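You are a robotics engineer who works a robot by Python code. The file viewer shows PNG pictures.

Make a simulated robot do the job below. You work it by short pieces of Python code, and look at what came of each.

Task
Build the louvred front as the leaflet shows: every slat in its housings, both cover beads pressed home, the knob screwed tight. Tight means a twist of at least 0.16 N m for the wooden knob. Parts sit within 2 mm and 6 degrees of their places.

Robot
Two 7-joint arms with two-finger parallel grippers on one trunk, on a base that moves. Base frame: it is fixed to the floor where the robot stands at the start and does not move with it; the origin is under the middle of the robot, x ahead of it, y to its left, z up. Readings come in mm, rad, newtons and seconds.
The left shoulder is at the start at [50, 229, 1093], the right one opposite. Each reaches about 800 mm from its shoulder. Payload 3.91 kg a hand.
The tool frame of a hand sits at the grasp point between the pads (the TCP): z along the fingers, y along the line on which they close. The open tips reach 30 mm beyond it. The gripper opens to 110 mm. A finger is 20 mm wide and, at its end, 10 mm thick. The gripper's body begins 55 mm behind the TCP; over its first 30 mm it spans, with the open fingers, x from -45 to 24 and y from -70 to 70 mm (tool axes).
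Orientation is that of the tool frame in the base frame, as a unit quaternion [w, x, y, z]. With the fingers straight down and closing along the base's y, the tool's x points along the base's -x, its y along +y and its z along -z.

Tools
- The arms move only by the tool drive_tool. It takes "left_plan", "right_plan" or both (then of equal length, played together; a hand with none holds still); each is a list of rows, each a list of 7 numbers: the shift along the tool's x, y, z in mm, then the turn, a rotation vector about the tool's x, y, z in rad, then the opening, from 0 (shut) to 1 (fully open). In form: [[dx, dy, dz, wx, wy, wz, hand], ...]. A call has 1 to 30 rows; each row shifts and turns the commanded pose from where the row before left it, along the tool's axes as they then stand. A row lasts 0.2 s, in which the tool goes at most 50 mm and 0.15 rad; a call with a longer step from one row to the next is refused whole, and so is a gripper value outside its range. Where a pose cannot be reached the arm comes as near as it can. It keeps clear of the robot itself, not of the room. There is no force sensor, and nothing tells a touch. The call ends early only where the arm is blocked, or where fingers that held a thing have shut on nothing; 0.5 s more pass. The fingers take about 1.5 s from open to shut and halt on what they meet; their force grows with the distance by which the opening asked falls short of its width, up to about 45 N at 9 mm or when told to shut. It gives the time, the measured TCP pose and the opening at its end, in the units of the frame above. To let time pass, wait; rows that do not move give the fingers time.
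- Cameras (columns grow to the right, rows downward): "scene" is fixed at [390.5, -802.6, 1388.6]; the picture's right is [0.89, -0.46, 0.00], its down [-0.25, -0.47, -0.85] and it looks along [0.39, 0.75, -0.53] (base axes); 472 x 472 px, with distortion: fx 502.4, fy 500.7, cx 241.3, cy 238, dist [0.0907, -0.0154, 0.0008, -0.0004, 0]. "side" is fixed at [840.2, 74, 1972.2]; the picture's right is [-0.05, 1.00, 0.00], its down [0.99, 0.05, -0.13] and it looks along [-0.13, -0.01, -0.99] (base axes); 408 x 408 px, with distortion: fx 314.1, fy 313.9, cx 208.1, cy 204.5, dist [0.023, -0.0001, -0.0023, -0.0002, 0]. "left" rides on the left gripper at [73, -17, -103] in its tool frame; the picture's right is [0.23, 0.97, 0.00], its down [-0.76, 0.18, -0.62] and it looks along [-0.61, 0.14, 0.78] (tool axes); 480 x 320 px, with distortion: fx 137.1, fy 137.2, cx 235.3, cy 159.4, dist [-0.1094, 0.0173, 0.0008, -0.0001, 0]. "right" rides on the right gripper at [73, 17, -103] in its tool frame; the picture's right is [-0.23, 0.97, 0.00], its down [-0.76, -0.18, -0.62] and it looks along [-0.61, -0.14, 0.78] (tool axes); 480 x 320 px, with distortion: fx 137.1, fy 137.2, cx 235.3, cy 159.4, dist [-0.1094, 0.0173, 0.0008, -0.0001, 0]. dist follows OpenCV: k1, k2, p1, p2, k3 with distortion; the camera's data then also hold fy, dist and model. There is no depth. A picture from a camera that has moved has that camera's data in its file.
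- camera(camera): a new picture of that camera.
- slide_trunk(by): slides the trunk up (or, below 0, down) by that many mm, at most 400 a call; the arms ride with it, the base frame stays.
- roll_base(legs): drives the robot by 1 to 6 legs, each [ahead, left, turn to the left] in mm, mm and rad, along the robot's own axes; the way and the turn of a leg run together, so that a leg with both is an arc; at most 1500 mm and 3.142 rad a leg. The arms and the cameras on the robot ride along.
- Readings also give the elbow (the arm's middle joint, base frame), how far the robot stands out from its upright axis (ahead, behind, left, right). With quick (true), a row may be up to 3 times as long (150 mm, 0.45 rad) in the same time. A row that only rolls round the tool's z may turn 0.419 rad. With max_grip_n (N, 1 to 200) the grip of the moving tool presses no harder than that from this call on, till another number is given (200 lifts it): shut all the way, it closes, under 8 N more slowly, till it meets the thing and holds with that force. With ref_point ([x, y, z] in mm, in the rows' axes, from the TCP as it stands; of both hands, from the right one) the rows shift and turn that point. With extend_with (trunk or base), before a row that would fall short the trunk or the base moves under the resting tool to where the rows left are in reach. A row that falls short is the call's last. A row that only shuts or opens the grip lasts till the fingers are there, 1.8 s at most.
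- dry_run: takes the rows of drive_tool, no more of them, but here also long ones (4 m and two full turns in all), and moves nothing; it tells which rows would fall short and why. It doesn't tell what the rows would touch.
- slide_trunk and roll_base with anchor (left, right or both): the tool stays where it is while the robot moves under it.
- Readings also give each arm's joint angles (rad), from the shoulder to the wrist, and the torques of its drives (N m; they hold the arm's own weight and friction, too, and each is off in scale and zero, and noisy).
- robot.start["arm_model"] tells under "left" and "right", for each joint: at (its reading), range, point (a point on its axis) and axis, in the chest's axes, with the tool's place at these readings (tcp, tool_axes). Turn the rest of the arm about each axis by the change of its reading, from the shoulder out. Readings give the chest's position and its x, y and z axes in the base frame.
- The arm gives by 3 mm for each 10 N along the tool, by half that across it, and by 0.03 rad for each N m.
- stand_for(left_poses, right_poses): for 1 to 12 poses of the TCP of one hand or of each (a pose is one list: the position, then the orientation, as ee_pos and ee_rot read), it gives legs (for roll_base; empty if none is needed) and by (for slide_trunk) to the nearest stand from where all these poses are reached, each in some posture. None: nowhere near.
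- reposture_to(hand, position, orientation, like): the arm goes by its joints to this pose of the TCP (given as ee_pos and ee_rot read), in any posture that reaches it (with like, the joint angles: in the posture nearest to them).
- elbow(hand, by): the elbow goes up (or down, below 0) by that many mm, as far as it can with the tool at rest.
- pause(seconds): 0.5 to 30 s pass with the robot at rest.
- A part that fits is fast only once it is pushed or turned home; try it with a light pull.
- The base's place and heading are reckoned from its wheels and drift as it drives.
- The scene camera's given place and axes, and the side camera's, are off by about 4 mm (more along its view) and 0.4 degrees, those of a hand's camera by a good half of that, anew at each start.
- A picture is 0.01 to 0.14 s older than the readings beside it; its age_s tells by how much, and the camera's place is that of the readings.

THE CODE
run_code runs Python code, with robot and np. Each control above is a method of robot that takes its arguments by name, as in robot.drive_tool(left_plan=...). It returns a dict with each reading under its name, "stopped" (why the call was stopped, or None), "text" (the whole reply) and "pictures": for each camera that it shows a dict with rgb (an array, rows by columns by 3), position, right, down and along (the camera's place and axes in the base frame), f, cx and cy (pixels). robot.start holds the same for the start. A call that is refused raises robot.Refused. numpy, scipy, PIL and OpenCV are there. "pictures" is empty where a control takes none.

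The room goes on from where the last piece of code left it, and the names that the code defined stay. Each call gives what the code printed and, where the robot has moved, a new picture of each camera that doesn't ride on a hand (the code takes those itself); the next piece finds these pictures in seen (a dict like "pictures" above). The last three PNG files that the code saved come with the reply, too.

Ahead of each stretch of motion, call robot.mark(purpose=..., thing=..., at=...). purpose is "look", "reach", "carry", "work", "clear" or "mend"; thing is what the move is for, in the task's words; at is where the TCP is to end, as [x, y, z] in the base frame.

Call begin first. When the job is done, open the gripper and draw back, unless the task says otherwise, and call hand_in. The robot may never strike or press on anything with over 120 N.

Request:
begin()

```text
The code runs in /workdir/runs/start0.
time: 0.0
left_ee_pos: [521.7, 137.0, 1110.0]
left_ee_rot: [0.0, 0.0, 1.0, 0.0]
left_width: 109.8
left_joint angles: [1.939, 0.422, -1.491, 1.22, -1.323, 1.899, -2.288]
left_joint torques: [21.71, 1.46, 5.72, -3.58, 0.05, -0.13, -0.03]
left_elbow: [320.6, 338.1, 1197.0]
right_ee_pos: [361.0, -207.6, 1161.0]
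right_ee_rot: [0.0, 0.0, 1.0, 0.0]
right_width: 110.1
right_joint angles: [2.128, 0.834, -1.396, 1.827, -1.014, 2.011, -1.988]
right_joint torques: [8.8, -2.4, 4.2, -1.88, 0.09, 0.01, -0.07]
right_elbow: [237.3, -445.5, 1214.0]
trunk travel left (down, up): [-313.0, 190.0]
robot x, y, heading: [-0.2, 1.9, -0.004]
stands out: [569.0, 295.0, 403.0, 511.0]
chest position: [-0.1, 0.0, 1092.5]
chest axes: [[1.0, 0.0, 0.0], [0.0, 1.0, 0.0], [0.0, 0.0, 1.0]]
at 0 s; pictures: scene, side
```

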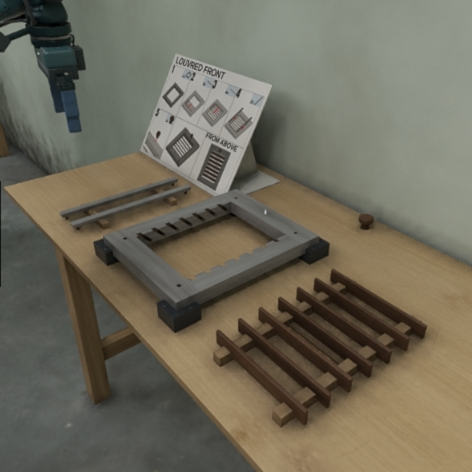

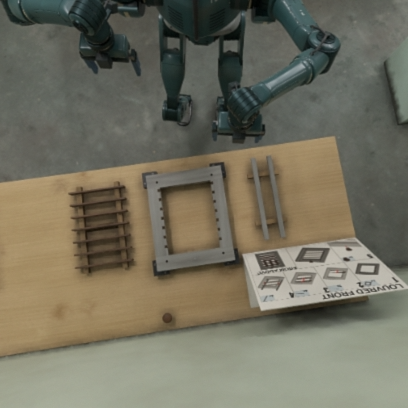

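```python
from PIL import Image
import cv2, json
def save(img,name,scale=1,crop=None):
    a=img
    if crop: a=a[crop[1]:crop[3],crop[0]:crop[2]]
    a=cv2.resize(a,None,fx=scale,fy=scale,interpolation=cv2.INTER_CUBIC)
    Image.fromarray(a).save(name)
print(robot.start.keys())
P=robot.start['pictures']
for k,v in P.items(): print(k,{a:b for a,b in v.items() if a!='rgb'})
print(robot.start['arm_model'])
save(P['scene']['rgb'],'a.png',7,(130,45,290,205))
save(P['side']['rgb'],'b.png',4,(50,120,408,340))
l=robot.camera(camera='left'); r=robot.camera(camera='right')
print(l.keys(), l['text'])
save(np.vstack([l['pictures']['left']['rgb'],r['pictures']['right']['rgb']]),'c.png',2)
```

```text
dict_keys(['stopped', 'text', 'time', 'left_ee_pos', 'left_ee_rot', 'left_width', 'left_joint angles', 'left_joint torques', 'left_elbow', 'right_ee_pos', 'right_ee_rot', 'right_width', 'right_joint angles', 'right_joint torques', 'right_elbow', 'trunk travel left (down, up)', 'robot x, y, heading', 'stands out', 'chest position', 'chest axes', 'pictures', 'arm_model'])
scene {'position': array([ 390.5, -802.6, 1388.6]), 'right': array([ 0.8872, -0.4614,  0.    ]), 'down': array([-0.246 , -0.4731, -0.846 ]), 'along': array([ 0.3904,  0.7505, -0.5332]), 'f': 502.4, 'cx': 241.3, 'cy': 238.0, 'fy': 500.7, 'dist': array([ 0.0907, -0.0154,  0.0008, -0.0004,  0.    ]), 'model': 'radial', 'age_s': 0.128}
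right {'position': array([ 286.8, -190.8, 1263.2]), 'right': array([2.274e-01, 9.738e-01, 1.000e-04]), 'down': array([ 0.7618, -0.1779,  0.6228]), 'along': array([ 0.6065, -0.1416, -0.7823]), 'f': 137.1, 'cx': 235.3, 'cy': 159.4, 'fy': 137.2, 'dist': array([-1.094e-01,  1.730e-02,  8.000e-04, -1.000e-04,  0.000e+00]), 'model': 'radial', 'age_s': 0.12}
left {'position': array([ 448.9,  120.7, 1213.2]), 'right': array([-2.272e-01,  9.738e-01,  3.000e-04]), 'down': array([0.7612, 0.1775, 0.6237]), 'along': array([ 0.6074,  0.142 , -0.7817]), 'f': 137.1, 'cx': 235.3, 'cy': 159.4, 'fy': 137.2, 'dist': array([-1.094e-01,  1.730e-02,  8.000e-04, -1.000e-04,  0.000e+00]), 'model': 'radial', 'age_s': 0.127}
side {'position': array([ 840.2,   74. , 1972.2]), 'right': array([-0.0536,  0.9986,  0.    ]), 'down': array([ 0.99  ,  0.0532, -0.1308]), 'along': array([-0.1306, -0.007 , -0.9914]), 'f': 314.1, 'cx': 208.1, 'cy': 204.5, 'fy': 313.9, 'dist': array([ 0.023 , -0.0001, -0.0023, -0.0002,  0.    ]), 'model': 'radial', 'age_s': 0.14}
{'left': {'at': [1.93889, 0.4215, -1.48964, 1.21946, -1.32348, 1.89839, -2.28795], 'range': [[-1.15192, 2.96706], [-0.40143, 2.56563], [-2.56563, 2.56563], [0.03491, 2.51327], [-2.86234, 2.86234], [-2.00713, 2.00713], [-3.00197, 3.00197]], 'point': [[50.0, 164.6, 0.0], [50.0, 229.0, 0.0], [129.2, 267.1, 30.5], [320.9, 337.7, 106.2], [394.3, 283.1, 141.8], [521.3, 137.7, 207.4], [521.3, 137.7, 152.4]], 'axis': [[0.0, -1.0, 0.0], [-0.3599, 0.0, 0.933], [-0.8513, -0.4092, -0.3284], [0.3896, -0.0739, -0.918], [-0.6228, 0.7131, -0.3218], [0.7532, 0.6578, 0.0], [0.0, 0.0, 1.0]], 'slides': [False, False, False, False, False, False, False], 'tcp': [521.3, 137.7, 17.4], 'tool_axes': [[-1.0, -0.0006, 0.0], [-0.0006, 1.0, 0.0], [0.0, 0.0, -1.0]]}, 'right': {'at':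 [2.12773, 0.83427, -1.39644, 1.82666, -1.01386, 2.00992, -1.98741], 'range': [[-1.15192, 2.96706], [-0.40143, 2.56563], [-2.56563, 2.56563], [0.03491, 2.51327], [-2.86234, 2.86234], [-2.00713, 2.00713], [-3.00197, 3.00197]], 'point': [[50.0, -164.6, 0.0], [50.0, -229.0, 0.0], [103.0, -297.9, 33.0], [237.3, -445.4, 120.7], [286.2, -376.9, 171.2], [360.9, -208.1, 258.0], [360.9, -208.1, 203.0]], 'axis': [[0.0, -1.0, 0.0], [0.5286, 0.0, -0.8488], [0.5702, -0.7408, 0.3551], [-0.6297, -0.1165, 0.7681], [0.3661, 0.8275, 0.4257], [-0.9145, 0.4046, -0.0001], [0.0003, 0.0005, -1.0]], 'slides': [False, False, False, False, False, False, False], 'tcp': [360.9, -208.1, 68.0], 'tool_axes': [[-1.0, -0.0001, -0.0003], [-0.0001, 1.0, 0.0005], [0.0003, 0.0005, -1.0]]}}
dict_keys(['stopped', 'text', 'taken', 'pictures']) taken
at 0 s; pictures: a.png, b.png, c.png
```

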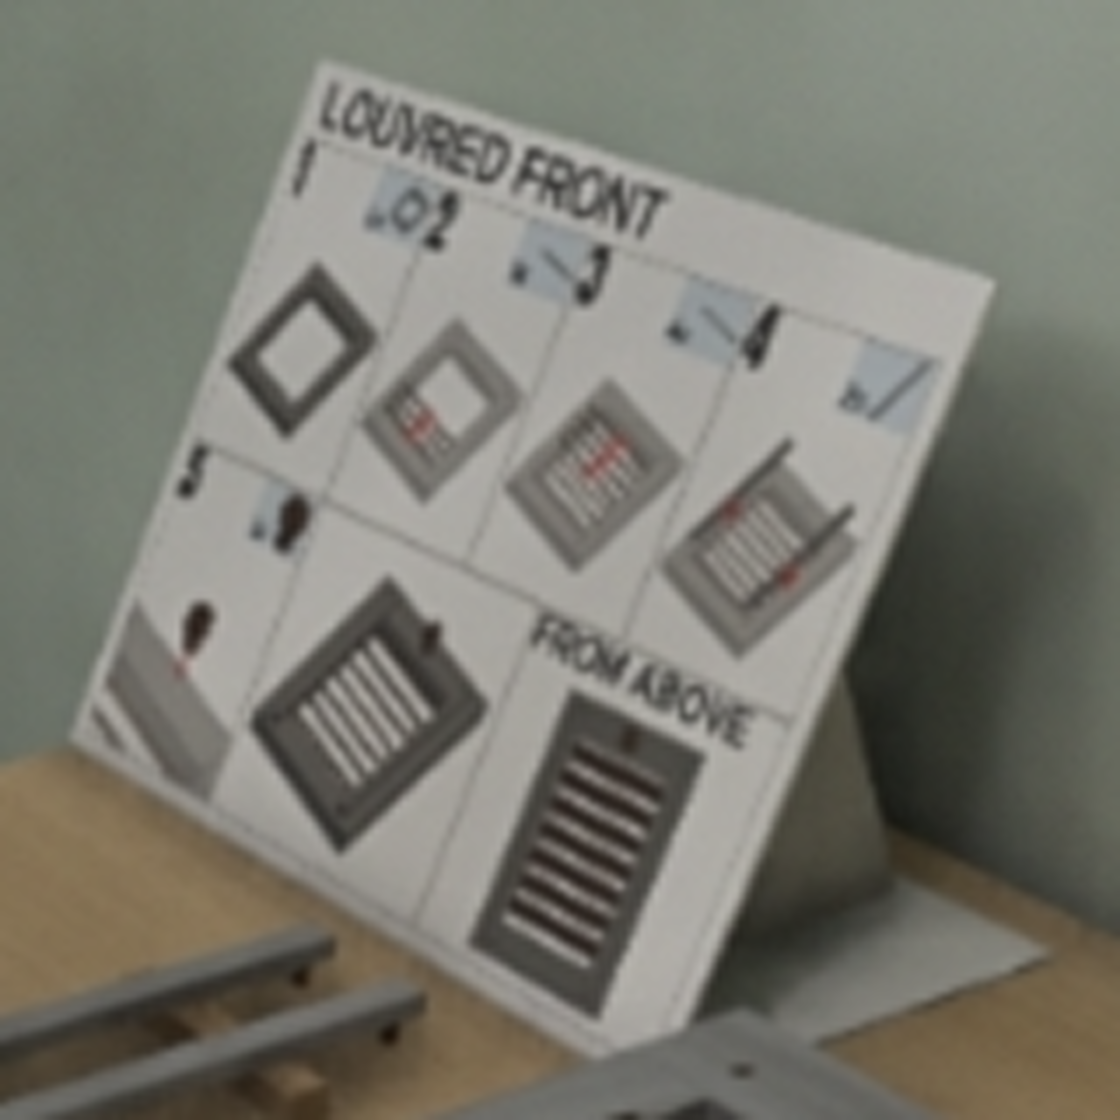

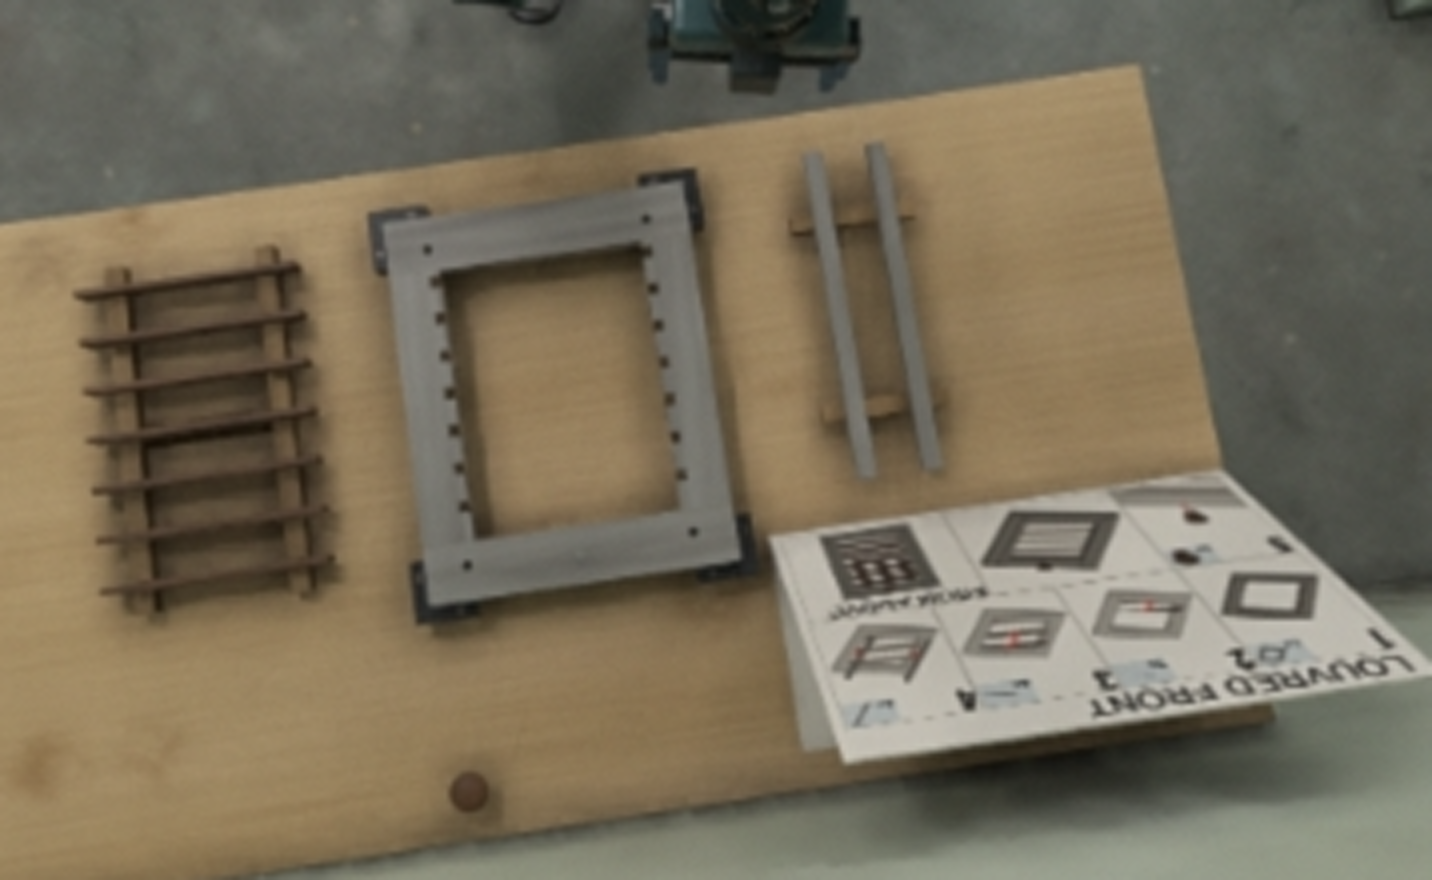

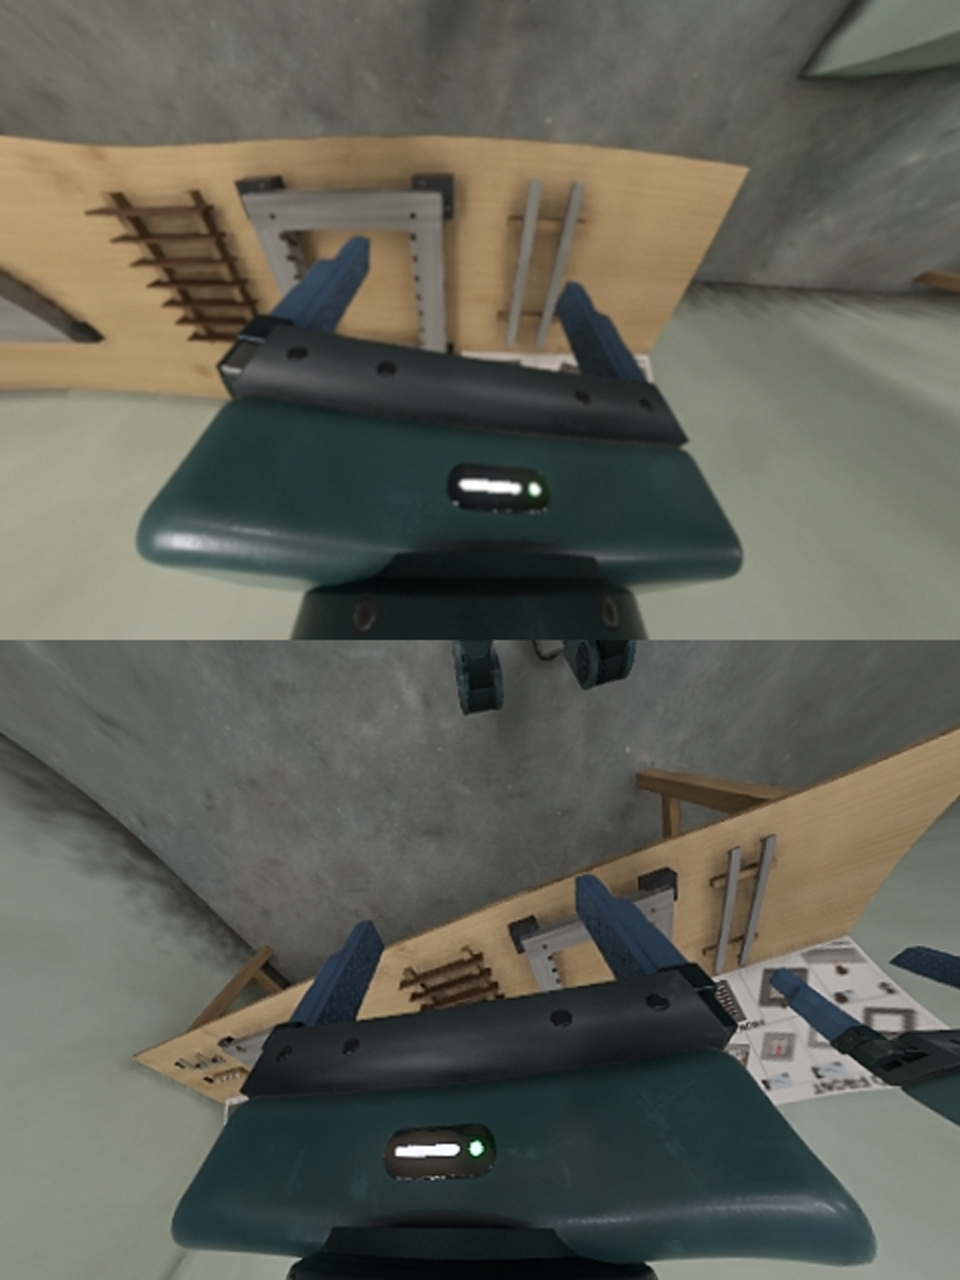

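```python
def grab(cam,n=1):
    ps=[robot.camera(camera=cam)['pictures'][cam] for i in range(n)]
    p=dict(ps[0]); 
    p['f32']=np.mean([q['rgb'].astype(np.float32) for q in ps],0)
    p['rgb']=np.clip(p['f32']+0.5,0,255).astype(np.uint8)
    if n>1: print(cam,'noise',np.std(ps[0]['rgb'].astype(float)-ps[1]['rgb']))
    return p
S0=grab('scene',8); T0=grab('side',8); L0=grab('left',4); R0=grab('right',4)
def zoom(p,name,crop,scale,pts=None,gamma=1.0,grid=10,lines=None):
    img=p['f32'] if 'f32' in p else p['rgb'].astype(np.float32)
    x0,y0,x1,y1=crop
    a=img[y0:y1,x0:x1]
    a=cv2.resize(a,None,fx=scale,fy=scale,interpolation=cv2.INTER_CUBIC)
    a=(np.clip(a/255,0,1)**gamma*255).astype(np.uint8).copy()
    tr=lambda u,v:(int(round((u-x0+0.5)*scale-0.5)),int(round((v-y0+0.5)*scale-0.5)))
    if grid:
        for u in range((x0//grid+1)*grid,x1,grid):
            X=tr(u,0)[0]; cv2.line(a,(X,0),(X,8),(255,255,0),1); cv2.putText(a,str(u),(X-12,20),0,0.4,(255,255,0),1)
        for v in range((y0//grid+1)*grid,y1,grid):
            Y=tr(0,v)[1]; cv2.line(a,(0,Y),(8,Y),(255,255,0),1); cv2.putText(a,str(v),(10,Y+4),0,0.4,(255,255,0),1)
    if pts is not None:
        for q in pts: cv2.circle(a,tr(*q),2,(255,0,0),-1)
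    if lines is not None:
        for ln in lines:
            for i in range(len(ln)-1): cv2.line(a,tr(*ln[i]),tr(*ln[i+1]),(0,255,0),1,cv2.LINE_AA)
    if name: Image.fromarray(a).save(name)
    return a
zoom(S0,'a.png',(85,170,340,340),6,gamma=0.7)
zoom(S0,'b.png',(200,255,440,435),6,gamma=0.7)
zoom(T0,'c.png',(135,150,300,290),9,gamma=0.8)
```

```text
scene noise 1.0816475811535493
side noise 1.1226317079762276
left noise 1.9963832392908314
right noise 3.0082340409453736
at 0 s; pictures: a.png, b.png, c.png
```

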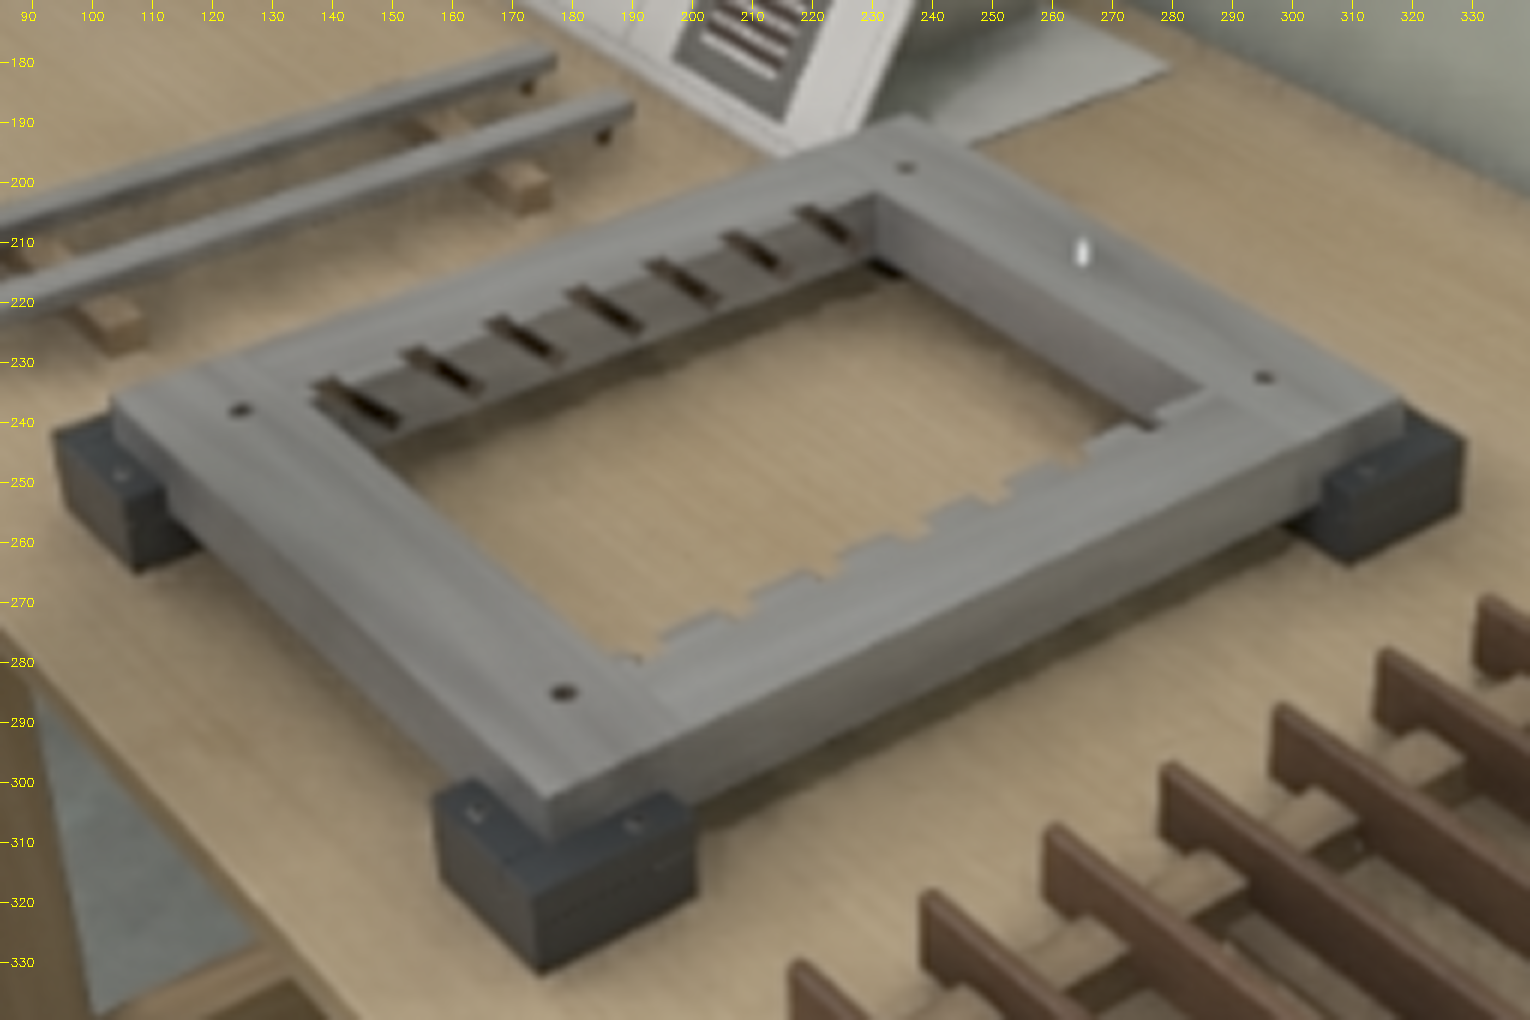

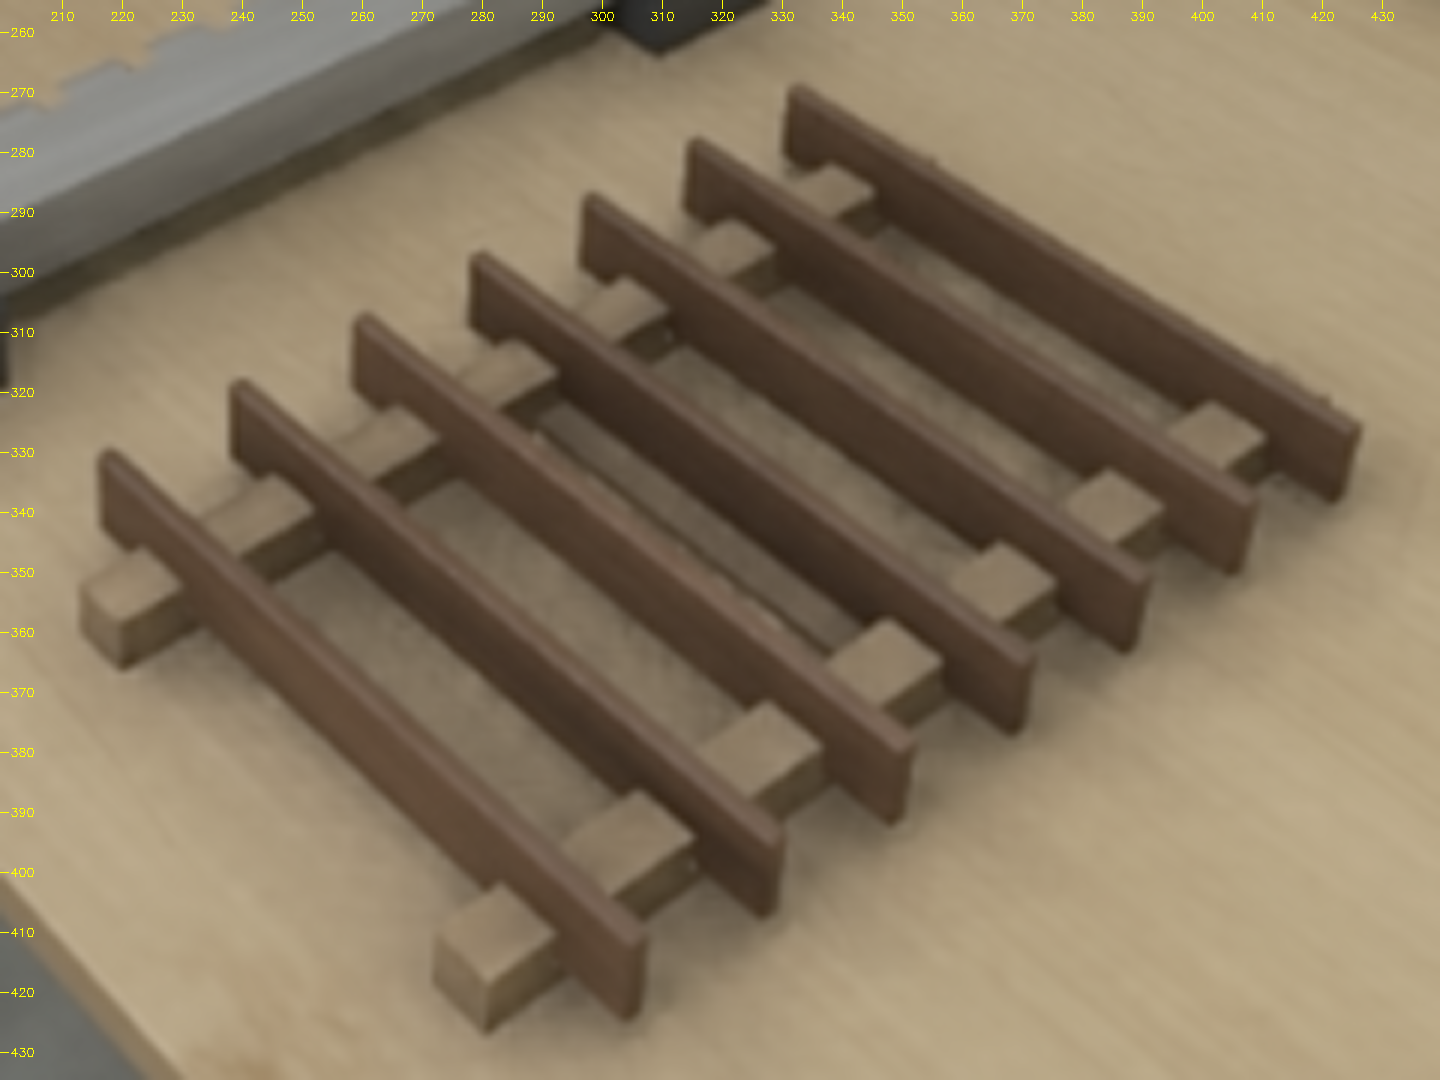

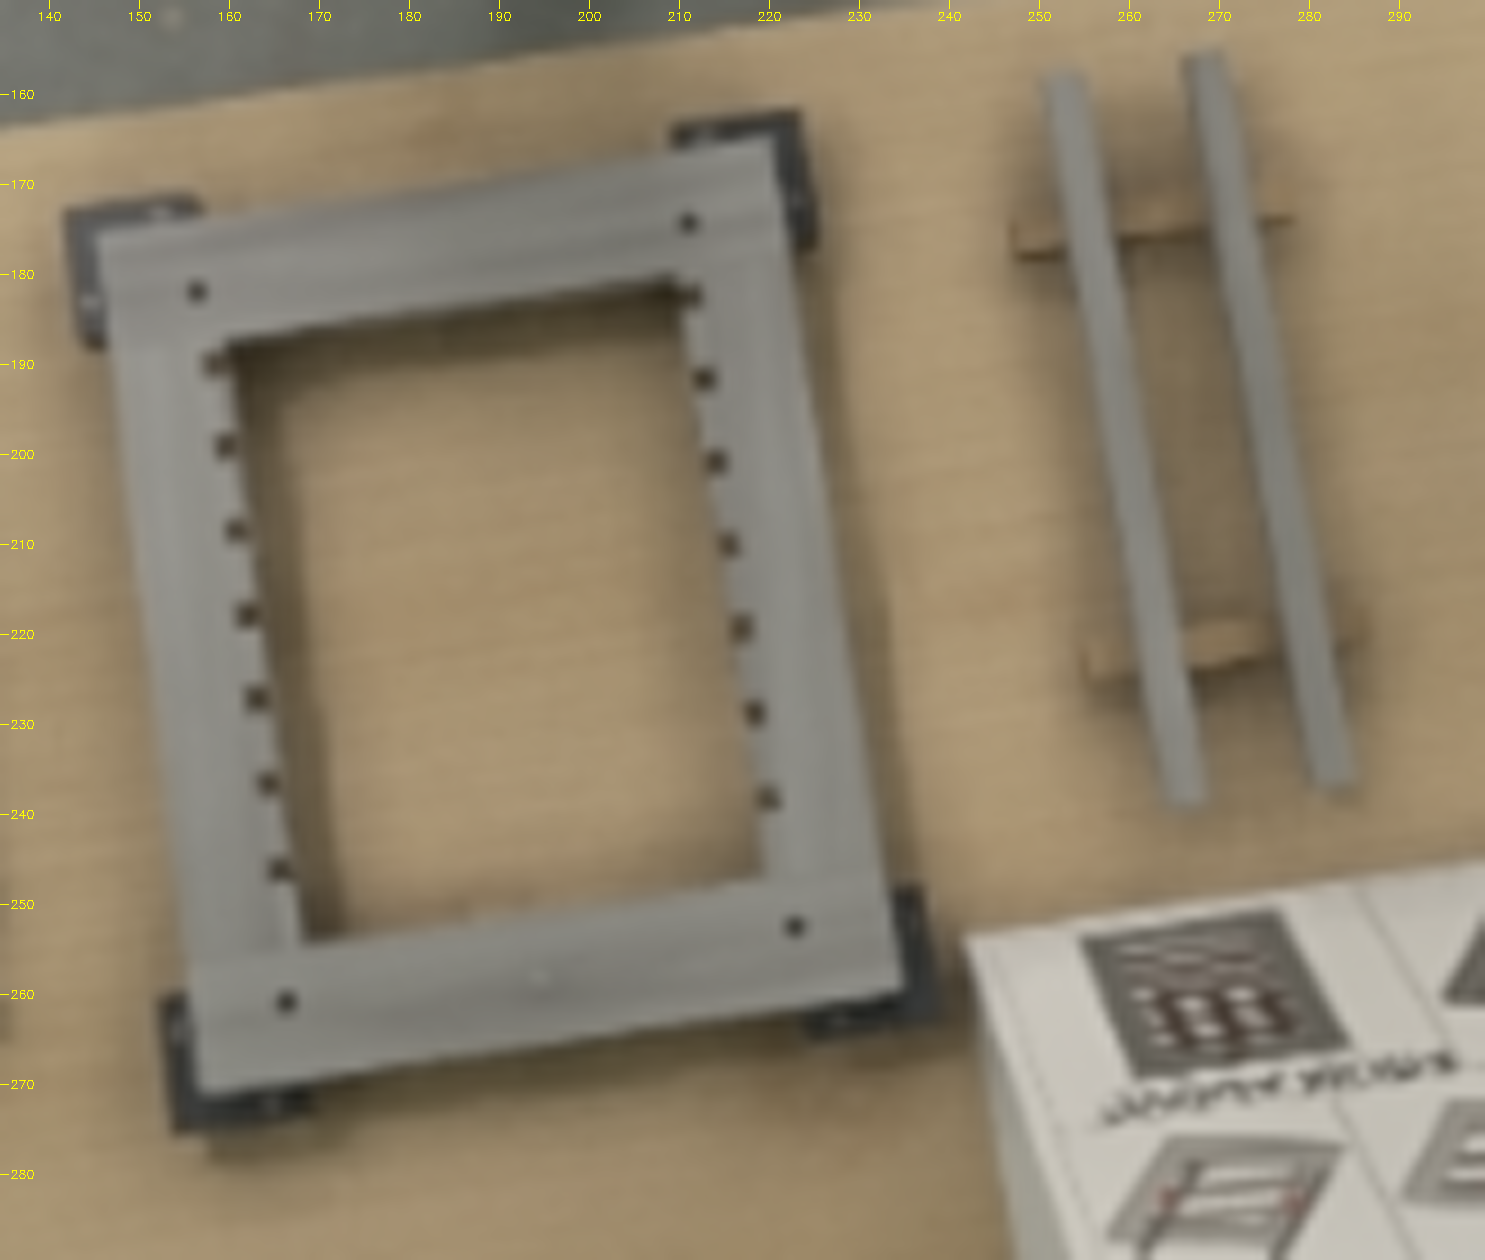

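```python
from scipy.spatial.transform import Rotation as Rot
from scipy.optimize import least_squares
np.set_printoptions(precision=2,suppress=True,linewidth=160)
def Kof(p): return np.array([[p['f'],0,p['cx']],[0,p['fy'],p['cy']],[0,0,1.]])
def Rof(p):
    M=np.array([p['right'],p['down'],p['along']]).T
    U,_,V=np.linalg.svd(M); return U@V
def distort(p,x,y):
    k1,k2,p1,p2,k3=p['dist']; r2=x*x+y*y; d=1+k1*r2+k2*r2*r2+k3*r2**3
    return x*d+2*p1*x*y+p2*(r2+2*x*x), y*d+p1*(r2+2*y*y)+2*p2*x*y
def proj(p,X):
    X=np.asarray(X,float); c=(X-p['position'])@Rof(p)
    x,y=distort(p,c[...,0]/c[...,2],c[...,1]/c[...,2])
    return np.stack([x*p['f']+p['cx'],y*p['fy']+p['cy']],-1)
def ray(p,uv):
    xd=(uv[0]-p['cx'])/p['f']; yd=(uv[1]-p['cy'])/p['fy']
    s=least_squares(lambda q:np.array(distort(p,*q))-[xd,yd],[xd,yd]).x
    d=Rof(p)@np.array([s[0],s[1],1]); return d/np.linalg.norm(d)
def onz(p,uv,z):
    d=ray(p,uv); return p['position']+d*(z-p['position'][2])/d[2]
def tri(*obs):
    A=np.zeros((3,3));b=np.zeros(3)
    for p,uv in obs:
        d=ray(p,uv);M=np.eye(3)-np.outer(d,d);A+=M;b+=M@p['position']
    X=np.linalg.solve(A,b)
    return X,[np.round(proj(p,X)-uv,2) for p,uv in obs]
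def z2p(X,Y,crop,s): return ((X+0.5)/s-0.5+crop[0],(Y+0.5)/s-0.5+crop[1])
cs=(85,170);ct=(135,150)
F={'hNL':((240,410),(688,223)),'hNR':((563,692),(197,291)),'hFL':((906,167),(795,926)),'hFR':((1264,377),(287,1002)),
'cNL':((110,398),(773,135)),'cNR':((547,798),(96,233)),'cFL':((908,113),(905,990)),'cFR':((1403,402),(201,1094)),
'stud':((1083,242),(540,975)),'iFL':((877,193),(765,877)),'iFR':((1205,387),(304,944))}
for k,(a,b) in F.items(): print(k,*tri((S0,z2p(*a,cs,6)),(T0,z2p(*b,ct,9))))
zoom(T0,'a.png',(60,170,150,285),11,gamma=0.8)
zoom(S0,'b.png',(50,165,200,240),10,gamma=0.8)
a=zoom(S0,None,(345,200,390,245),14,gamma=0.6);b=zoom(T0,None,(145,295,190,340),14,gamma=0.6)
Image.fromarray(np.hstack([a,b])).save('c.png')
```

```text
hNL [579.6   70.76 845.44] [array([0.14, 0.01]), array([ 0.03, -0.07])]
hNR [ 618.36 -126.25  846.24] [array([0.37, 0.01]), array([ 0.08, -0.16])]
hFL [860.02 127.93 843.96] [array([0.21, 0.  ]), array([ 0.07, -0.12])]
hFR [899.28 -69.43 844.47] [array([ 0.77, -0.05]), array([ 0.26, -0.38])]
cNL [542.31 102.99 843.38] [array([-0.77, -0.1 ]), array([-0.15,  0.39])]
cNR [ 596.73 -169.03  845.86] [array([0.32, 0.01]), array([ 0.06, -0.13])]
cFL [883.   172.28 842.38] [array([0.04, 0.  ]), array([ 0.01, -0.02])]
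cFR [ 936.27 -100.61  841.03] [array([ 1.07, -0.09]), array([ 0.38, -0.51])]
stud [883.43  29.33 853.15] [array([ 0.58, -0.02]), array([ 0.19, -0.31])]
iFL [841.33 115.28 843.09] [array([0.29, 0.  ]), array([ 0.09, -0.17])]
iFR [877.24 -64.88 844.13] [array([ 0.32, -0.02]), array([ 0.11, -0.16])]
at 0 s; pictures: a.png, b.png, c.png
```

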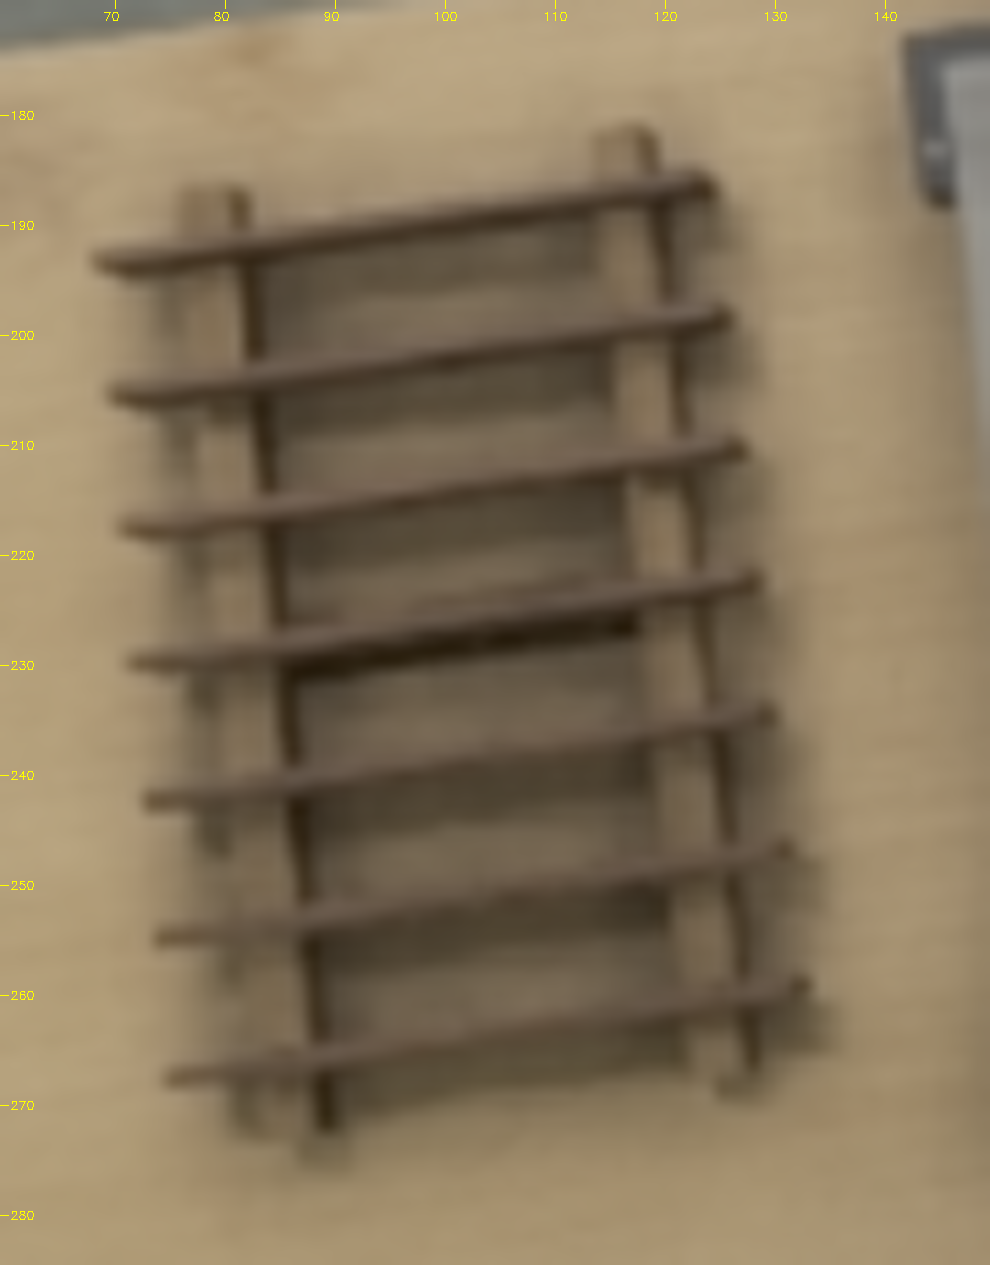

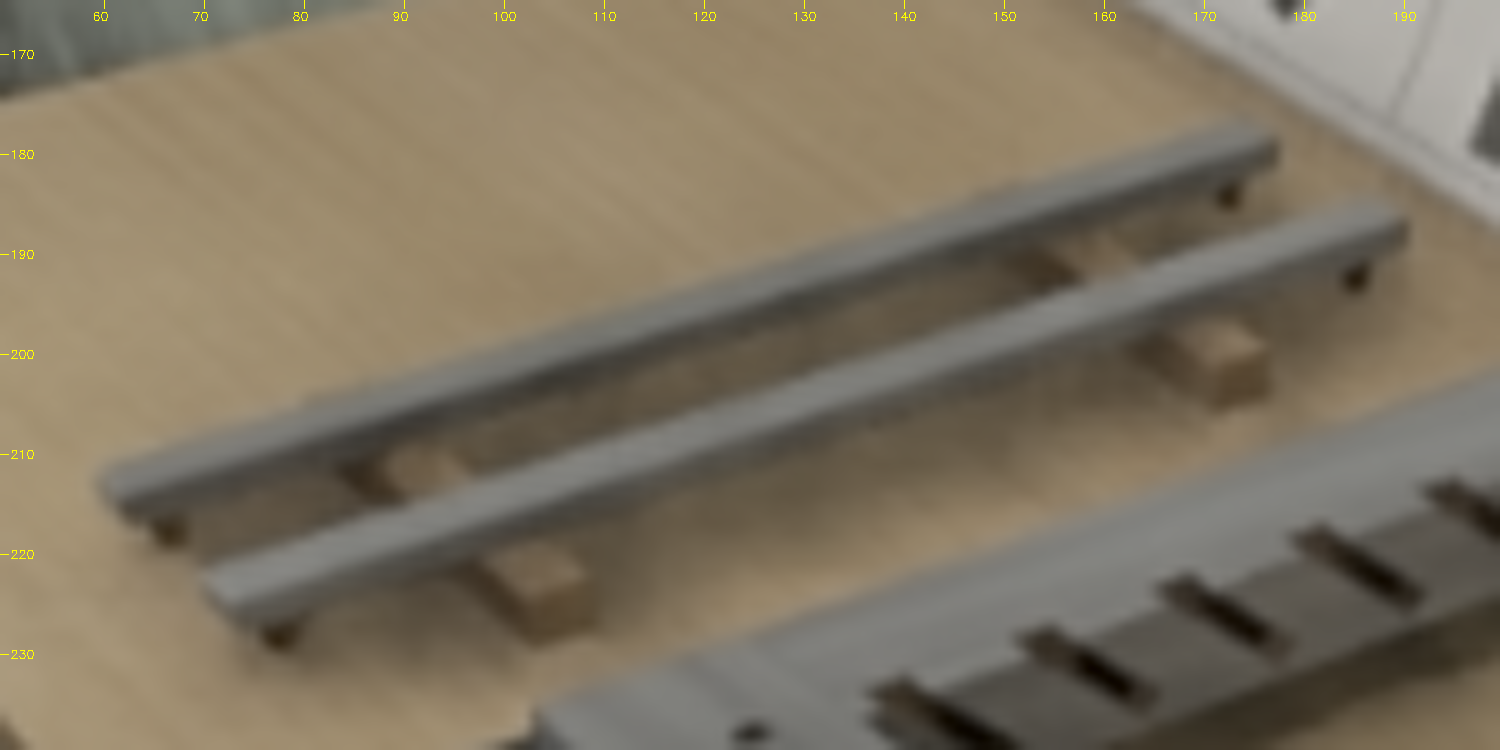

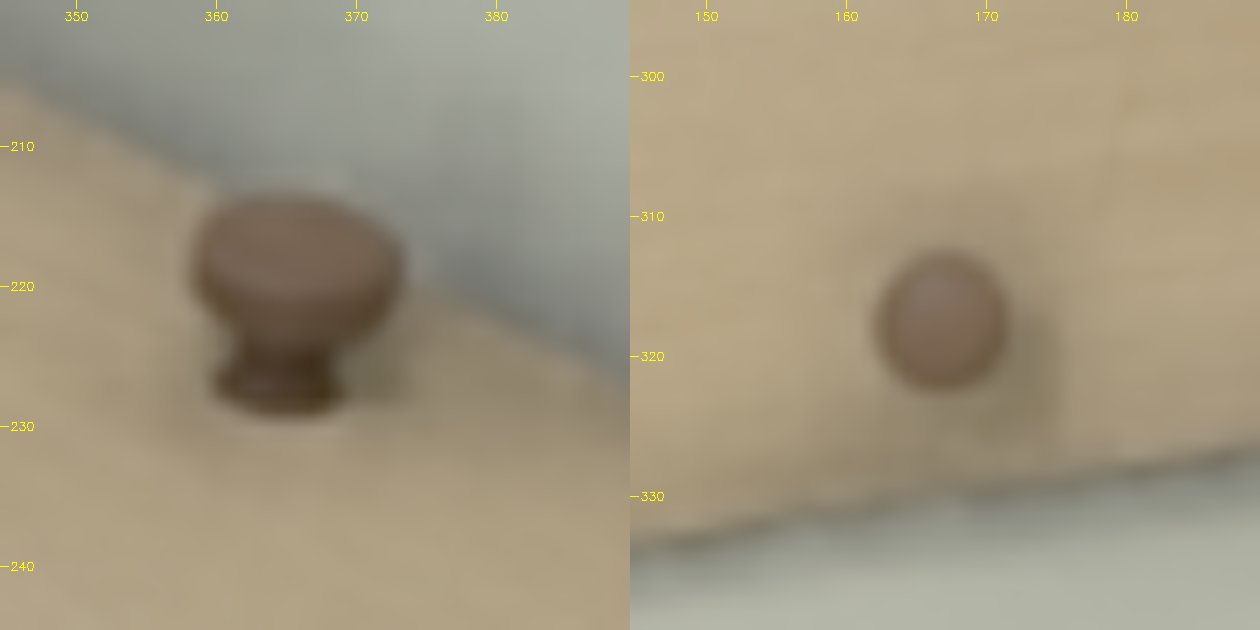

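```python
H={k:tri((S0,z2p(*a,cs,6)),(T0,z2p(*b,ct,9)))[0] for k,(a,b) in F.items()}
C=(H['hNL']+H['hNR']+H['hFL']+H['hFR'])/4
u=(H['hFL']+H['hFR']-H['hNL']-H['hNR'])/2; v=(H['hNL']+H['hFL']-H['hNR']-H['hFR'])/2
print(C,u,np.linalg.norm(u),np.degrees(np.arctan2(u[1],u[0])),v,np.linalg.norm(v),np.degrees(np.arctan2(-v[0],v[1])))
th=np.radians(11.35)
def Rz(t): return Rot.from_euler('z',t).as_matrix()
def toF(X): return (np.asarray(X)-C)@Rz(th)
def frF(X): return np.asarray(X,float)@Rz(th).T+C
for k in H: print(k,toF(H[k]))
sl=[(107,451),(239,381),(363,315),(480,253),(592,194),(696,139),(797,86)]
sr=[(637,937),(776,836),(905,743),(1027,657),(1142,577),(1249,501),(1353,428)]
tl=[(706,178),(722,313),(738,447),(753,578),(769,711),(787,845),(803,982)]
tr_=[(94,260),(108,394),(118,526),(129,661),(143,801),(153,938),(164,1078)]
for i in range(7):
    a=tri((S0,z2p(*sl[i],(200,255),6)),(T0,z2p(*tl[i],(60,170),11)));b=tri((S0,z2p(*sr[i],(200,255),6)),(T0,z2p(*tr_[i],(60,170),11)))
    print(i,toF(a[0]),toF(b[0]),np.linalg.norm(a[0]-b[0]),a[1],b[1])
kn=tri((S0,(365.8,217.2)),(T0,(166.8,317.5)));print('knob',kn,toF(kn[0]))
B={'b1N':((222,590),(1061,70)),'b1F':((1392,207),(1189,808)),'b2N':((112,487),(1203,52)),'b2F':((1262,127),(1334,794))}
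for k,(a,b) in B.items():
    X=tri((S0,z2p(*a,(50,165),10)),(T0,z2p(*b,ct,9)));print(k,X,toF(X[0]))
X=tri((S0,(4,187)),(T0,(334.8,136)));print('table corner',X,toF(X[0]))
# housings
hl=[(690,295),(704,379),(716,462),(728,545),(741,629),(755,713),(768,798)]
hr=[(215,363),(227,446),(238,530),(248,615),(258,699),(269,784),(280,870)]
for a,b in zip(hl,hr): print(toF(onz(T0,z2p(*a,ct,9),845)),toF(onz(T0,z2p(*b,ct,9),845)))
def onplane(p,uv,X0,n):
    d=ray(p,uv); return p['position']+d*((X0-p['position'])@n)/(d@n)
def rect(p,fn,ar,br,s):
    A,Bm=np.meshgrid(np.arange(ar[0],ar[1],np.sign(ar[1]-ar[0])/s),np.arange(br[0],br[1],np.sign(br[1]-br[0])/s))
    uv=proj(p,fn(A,Bm)).astype(np.float32)
    img=p['f32'] if 'f32' in p else p['rgb'].astype(np.float32)
    return cv2.remap(img,uv[...,0],uv[...,1],cv2.INTER_CUBIC)
def rshow(p,fn,ar,br,s,gamma=0.7,grid=10):
    a=(np.clip(rect(p,fn,ar,br,s)/255,0,1)**gamma*255).astype(np.uint8).copy()
    for t in range(int(np.ceil(min(ar)/grid))*grid,int(max(ar)),grid):
        X=int(abs(t-ar[0])*s); cv2.line(a,(X,0),(X,8),(255,255,0),1); cv2.putText(a,str(t),(X-12,20),0,0.4,(255,255,0),1)
    for t in range(int(np.ceil(min(br)/grid))*grid,int(max(br)),grid):
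        Y=int(abs(t-br[0])*s); cv2.line(a,(0,Y),(8,Y),(255,255,0),1); cv2.putText(a,str(t),(10,Y+4),0,0.4,(255,255,0),1)
    return a
a=rshow(S0,lambda A,B:frF(np.stack([A,A*0+92,B],-1)),(-140,140),(20,-50),6)
b=rshow(S0,lambda A,B:frF(np.stack([A,B,A*0],-1)),(-140,140),(130,70),6)
Image.fromarray(np.vstack([a,b])).save('a.png')
# leaflet
src=np.float32([z2p(322,60,(130,45),7),z2p(995,283,(130,45),7),(221,199),z2p(72,742,(130,45),7)])
Hm=cv2.getPerspectiveTransform(src,np.float32([[0,0],[1400,0],[1400,1000],[0,1000]]))
Image.fromarray(cv2.warpPerspective(S0['rgb'],Hm,(1400,1000),flags=cv2.INTER_CUBIC)).save('b.png')
```

```text
[739.32   0.75 845.03] [280.66  57.    -1.62] 286.39771430026167 11.479255172867093 [-39.01 197.18  -0.65] 201.0033258275043 11.191410806112259
hNL [-142.81  100.07    0.41]
hNR [-143.58 -100.71    1.21]
hFL [143.37 100.93  -1.07]
hFR [ 143.02 -100.29   -0.56]
cNL [-173.03  139.01   -1.64]
cNR [-173.21 -138.4     0.83]
cFL [174.63 139.9   -2.65]
cFR [ 173.16 -138.14   -4.  ]
stud [146.92  -0.34   8.13]
iFL [122.56  92.21  -1.94]
iFR [122.31 -91.5   -0.9 ]
0 [-149.59 -223.43  -12.93] [-151.   -424.97  -10.29] 201.56547757373386 [array([0.4, 0. ]), array([ 0.09, -0.15])] [array([ 1.58, -0.03]), array([ 0.37, -0.45])]
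1 [-103.78 -223.21  -13.76] [-105.69 -424.64  -11.  ] 201.45335931682274 [array([ 0.59, -0.  ]), array([ 0.14, -0.23])] [array([ 1.55, -0.05]), array([ 0.39, -0.45])]
2 [ -58.4  -223.01  -14.22] [ -61.47 -424.98  -10.57] 202.0222504562019 [array([ 0.62, -0.01]), array([ 0.16, -0.24])] [array([ 1.59, -0.07]), array([ 0.43, -0.47])]
3 [ -14.03 -223.16  -14.02] [ -16.77 -425.28  -10.77] 202.17229851125552 [array([ 0.38, -0.01]), array([ 0.11, -0.15])] [array([ 1.65, -0.09]), array([ 0.48, -0.49])]
4 [  30.68 -223.18  -13.97] [  29.09 -425.14  -12.18] 201.976449360782 [array([ 0.08, -0.  ]), array([ 0.02, -0.03])] [array([ 1.79, -0.12]), array([ 0.55, -0.55])]
5 [  75.21 -222.62  -14.54] [  73.47 -425.43  -11.97] 202.82859944039737 [array([-0.12,  0.01]), array([-0.04,  0.05])] [array([ 1.97, -0.16]), array([ 0.64, -0.61])]
6 [ 120.13 -222.65  -14.64] [ 118.55 -425.68  -11.73] 203.05547309067396 [array([-0.26,  0.02]), array([-0.09,  0.11])] [array([ 1.94, -0.19]), array([ 0.66, -0.62])]
knob (array([1096.34,  -56.74,  822.15]), [array([ 0.74, -0.1 ]), array([ 0.3 , -0.39])]) [ 338.72 -126.63  -22.87]
b1N (array([502.07, 222.59, 820.94]), [array([-0.66, -0.11]), array([-0.13,  0.35])]) [-188.95  264.19  -24.09]
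b1F (array([805.34, 285.99, 818.73]), [array([-0.14, -0.01]), array([-0.04,  0.09])]) [120.87 266.66 -26.3 ]
b2N (array([490.59, 281.87, 820.17]), [array([-0.44, -0.08]), array([-0.09,  0.24])]) [-188.53  324.57  -24.85]
b2F (array([794.96, 345.24, 818.31]), [array([0.52, 0.04]), array([ 0.16, -0.33])]) [122.35 326.8  -26.71]
table corner (array([394.1 , 540.67, 793.96]), [array([-0.92, -0.22]), array([-0.2 ,  0.55])]) [-232.21  597.3   -51.07]
[-113.04   96.42   -0.03] [-112.87  -97.71   -0.03]
[-78.01  97.    -0.03] [-78.5  -97.16  -0.03]
[-43.77  96.84  -0.03] [-44.03 -97.05  -0.03]
[-9.77 96.68 -0.03] [ -9.47 -97.38  -0.03]
[24.43 96.85 -0.03] [ 24.43 -97.65  -0.03]
[58.43 97.42 -0.03] [ 58.52 -97.56  -0.03]
[92.5  97.53 -0.03] [ 92.74 -97.53  -0.03]
at 0 s; pictures: a.png, b.png
```

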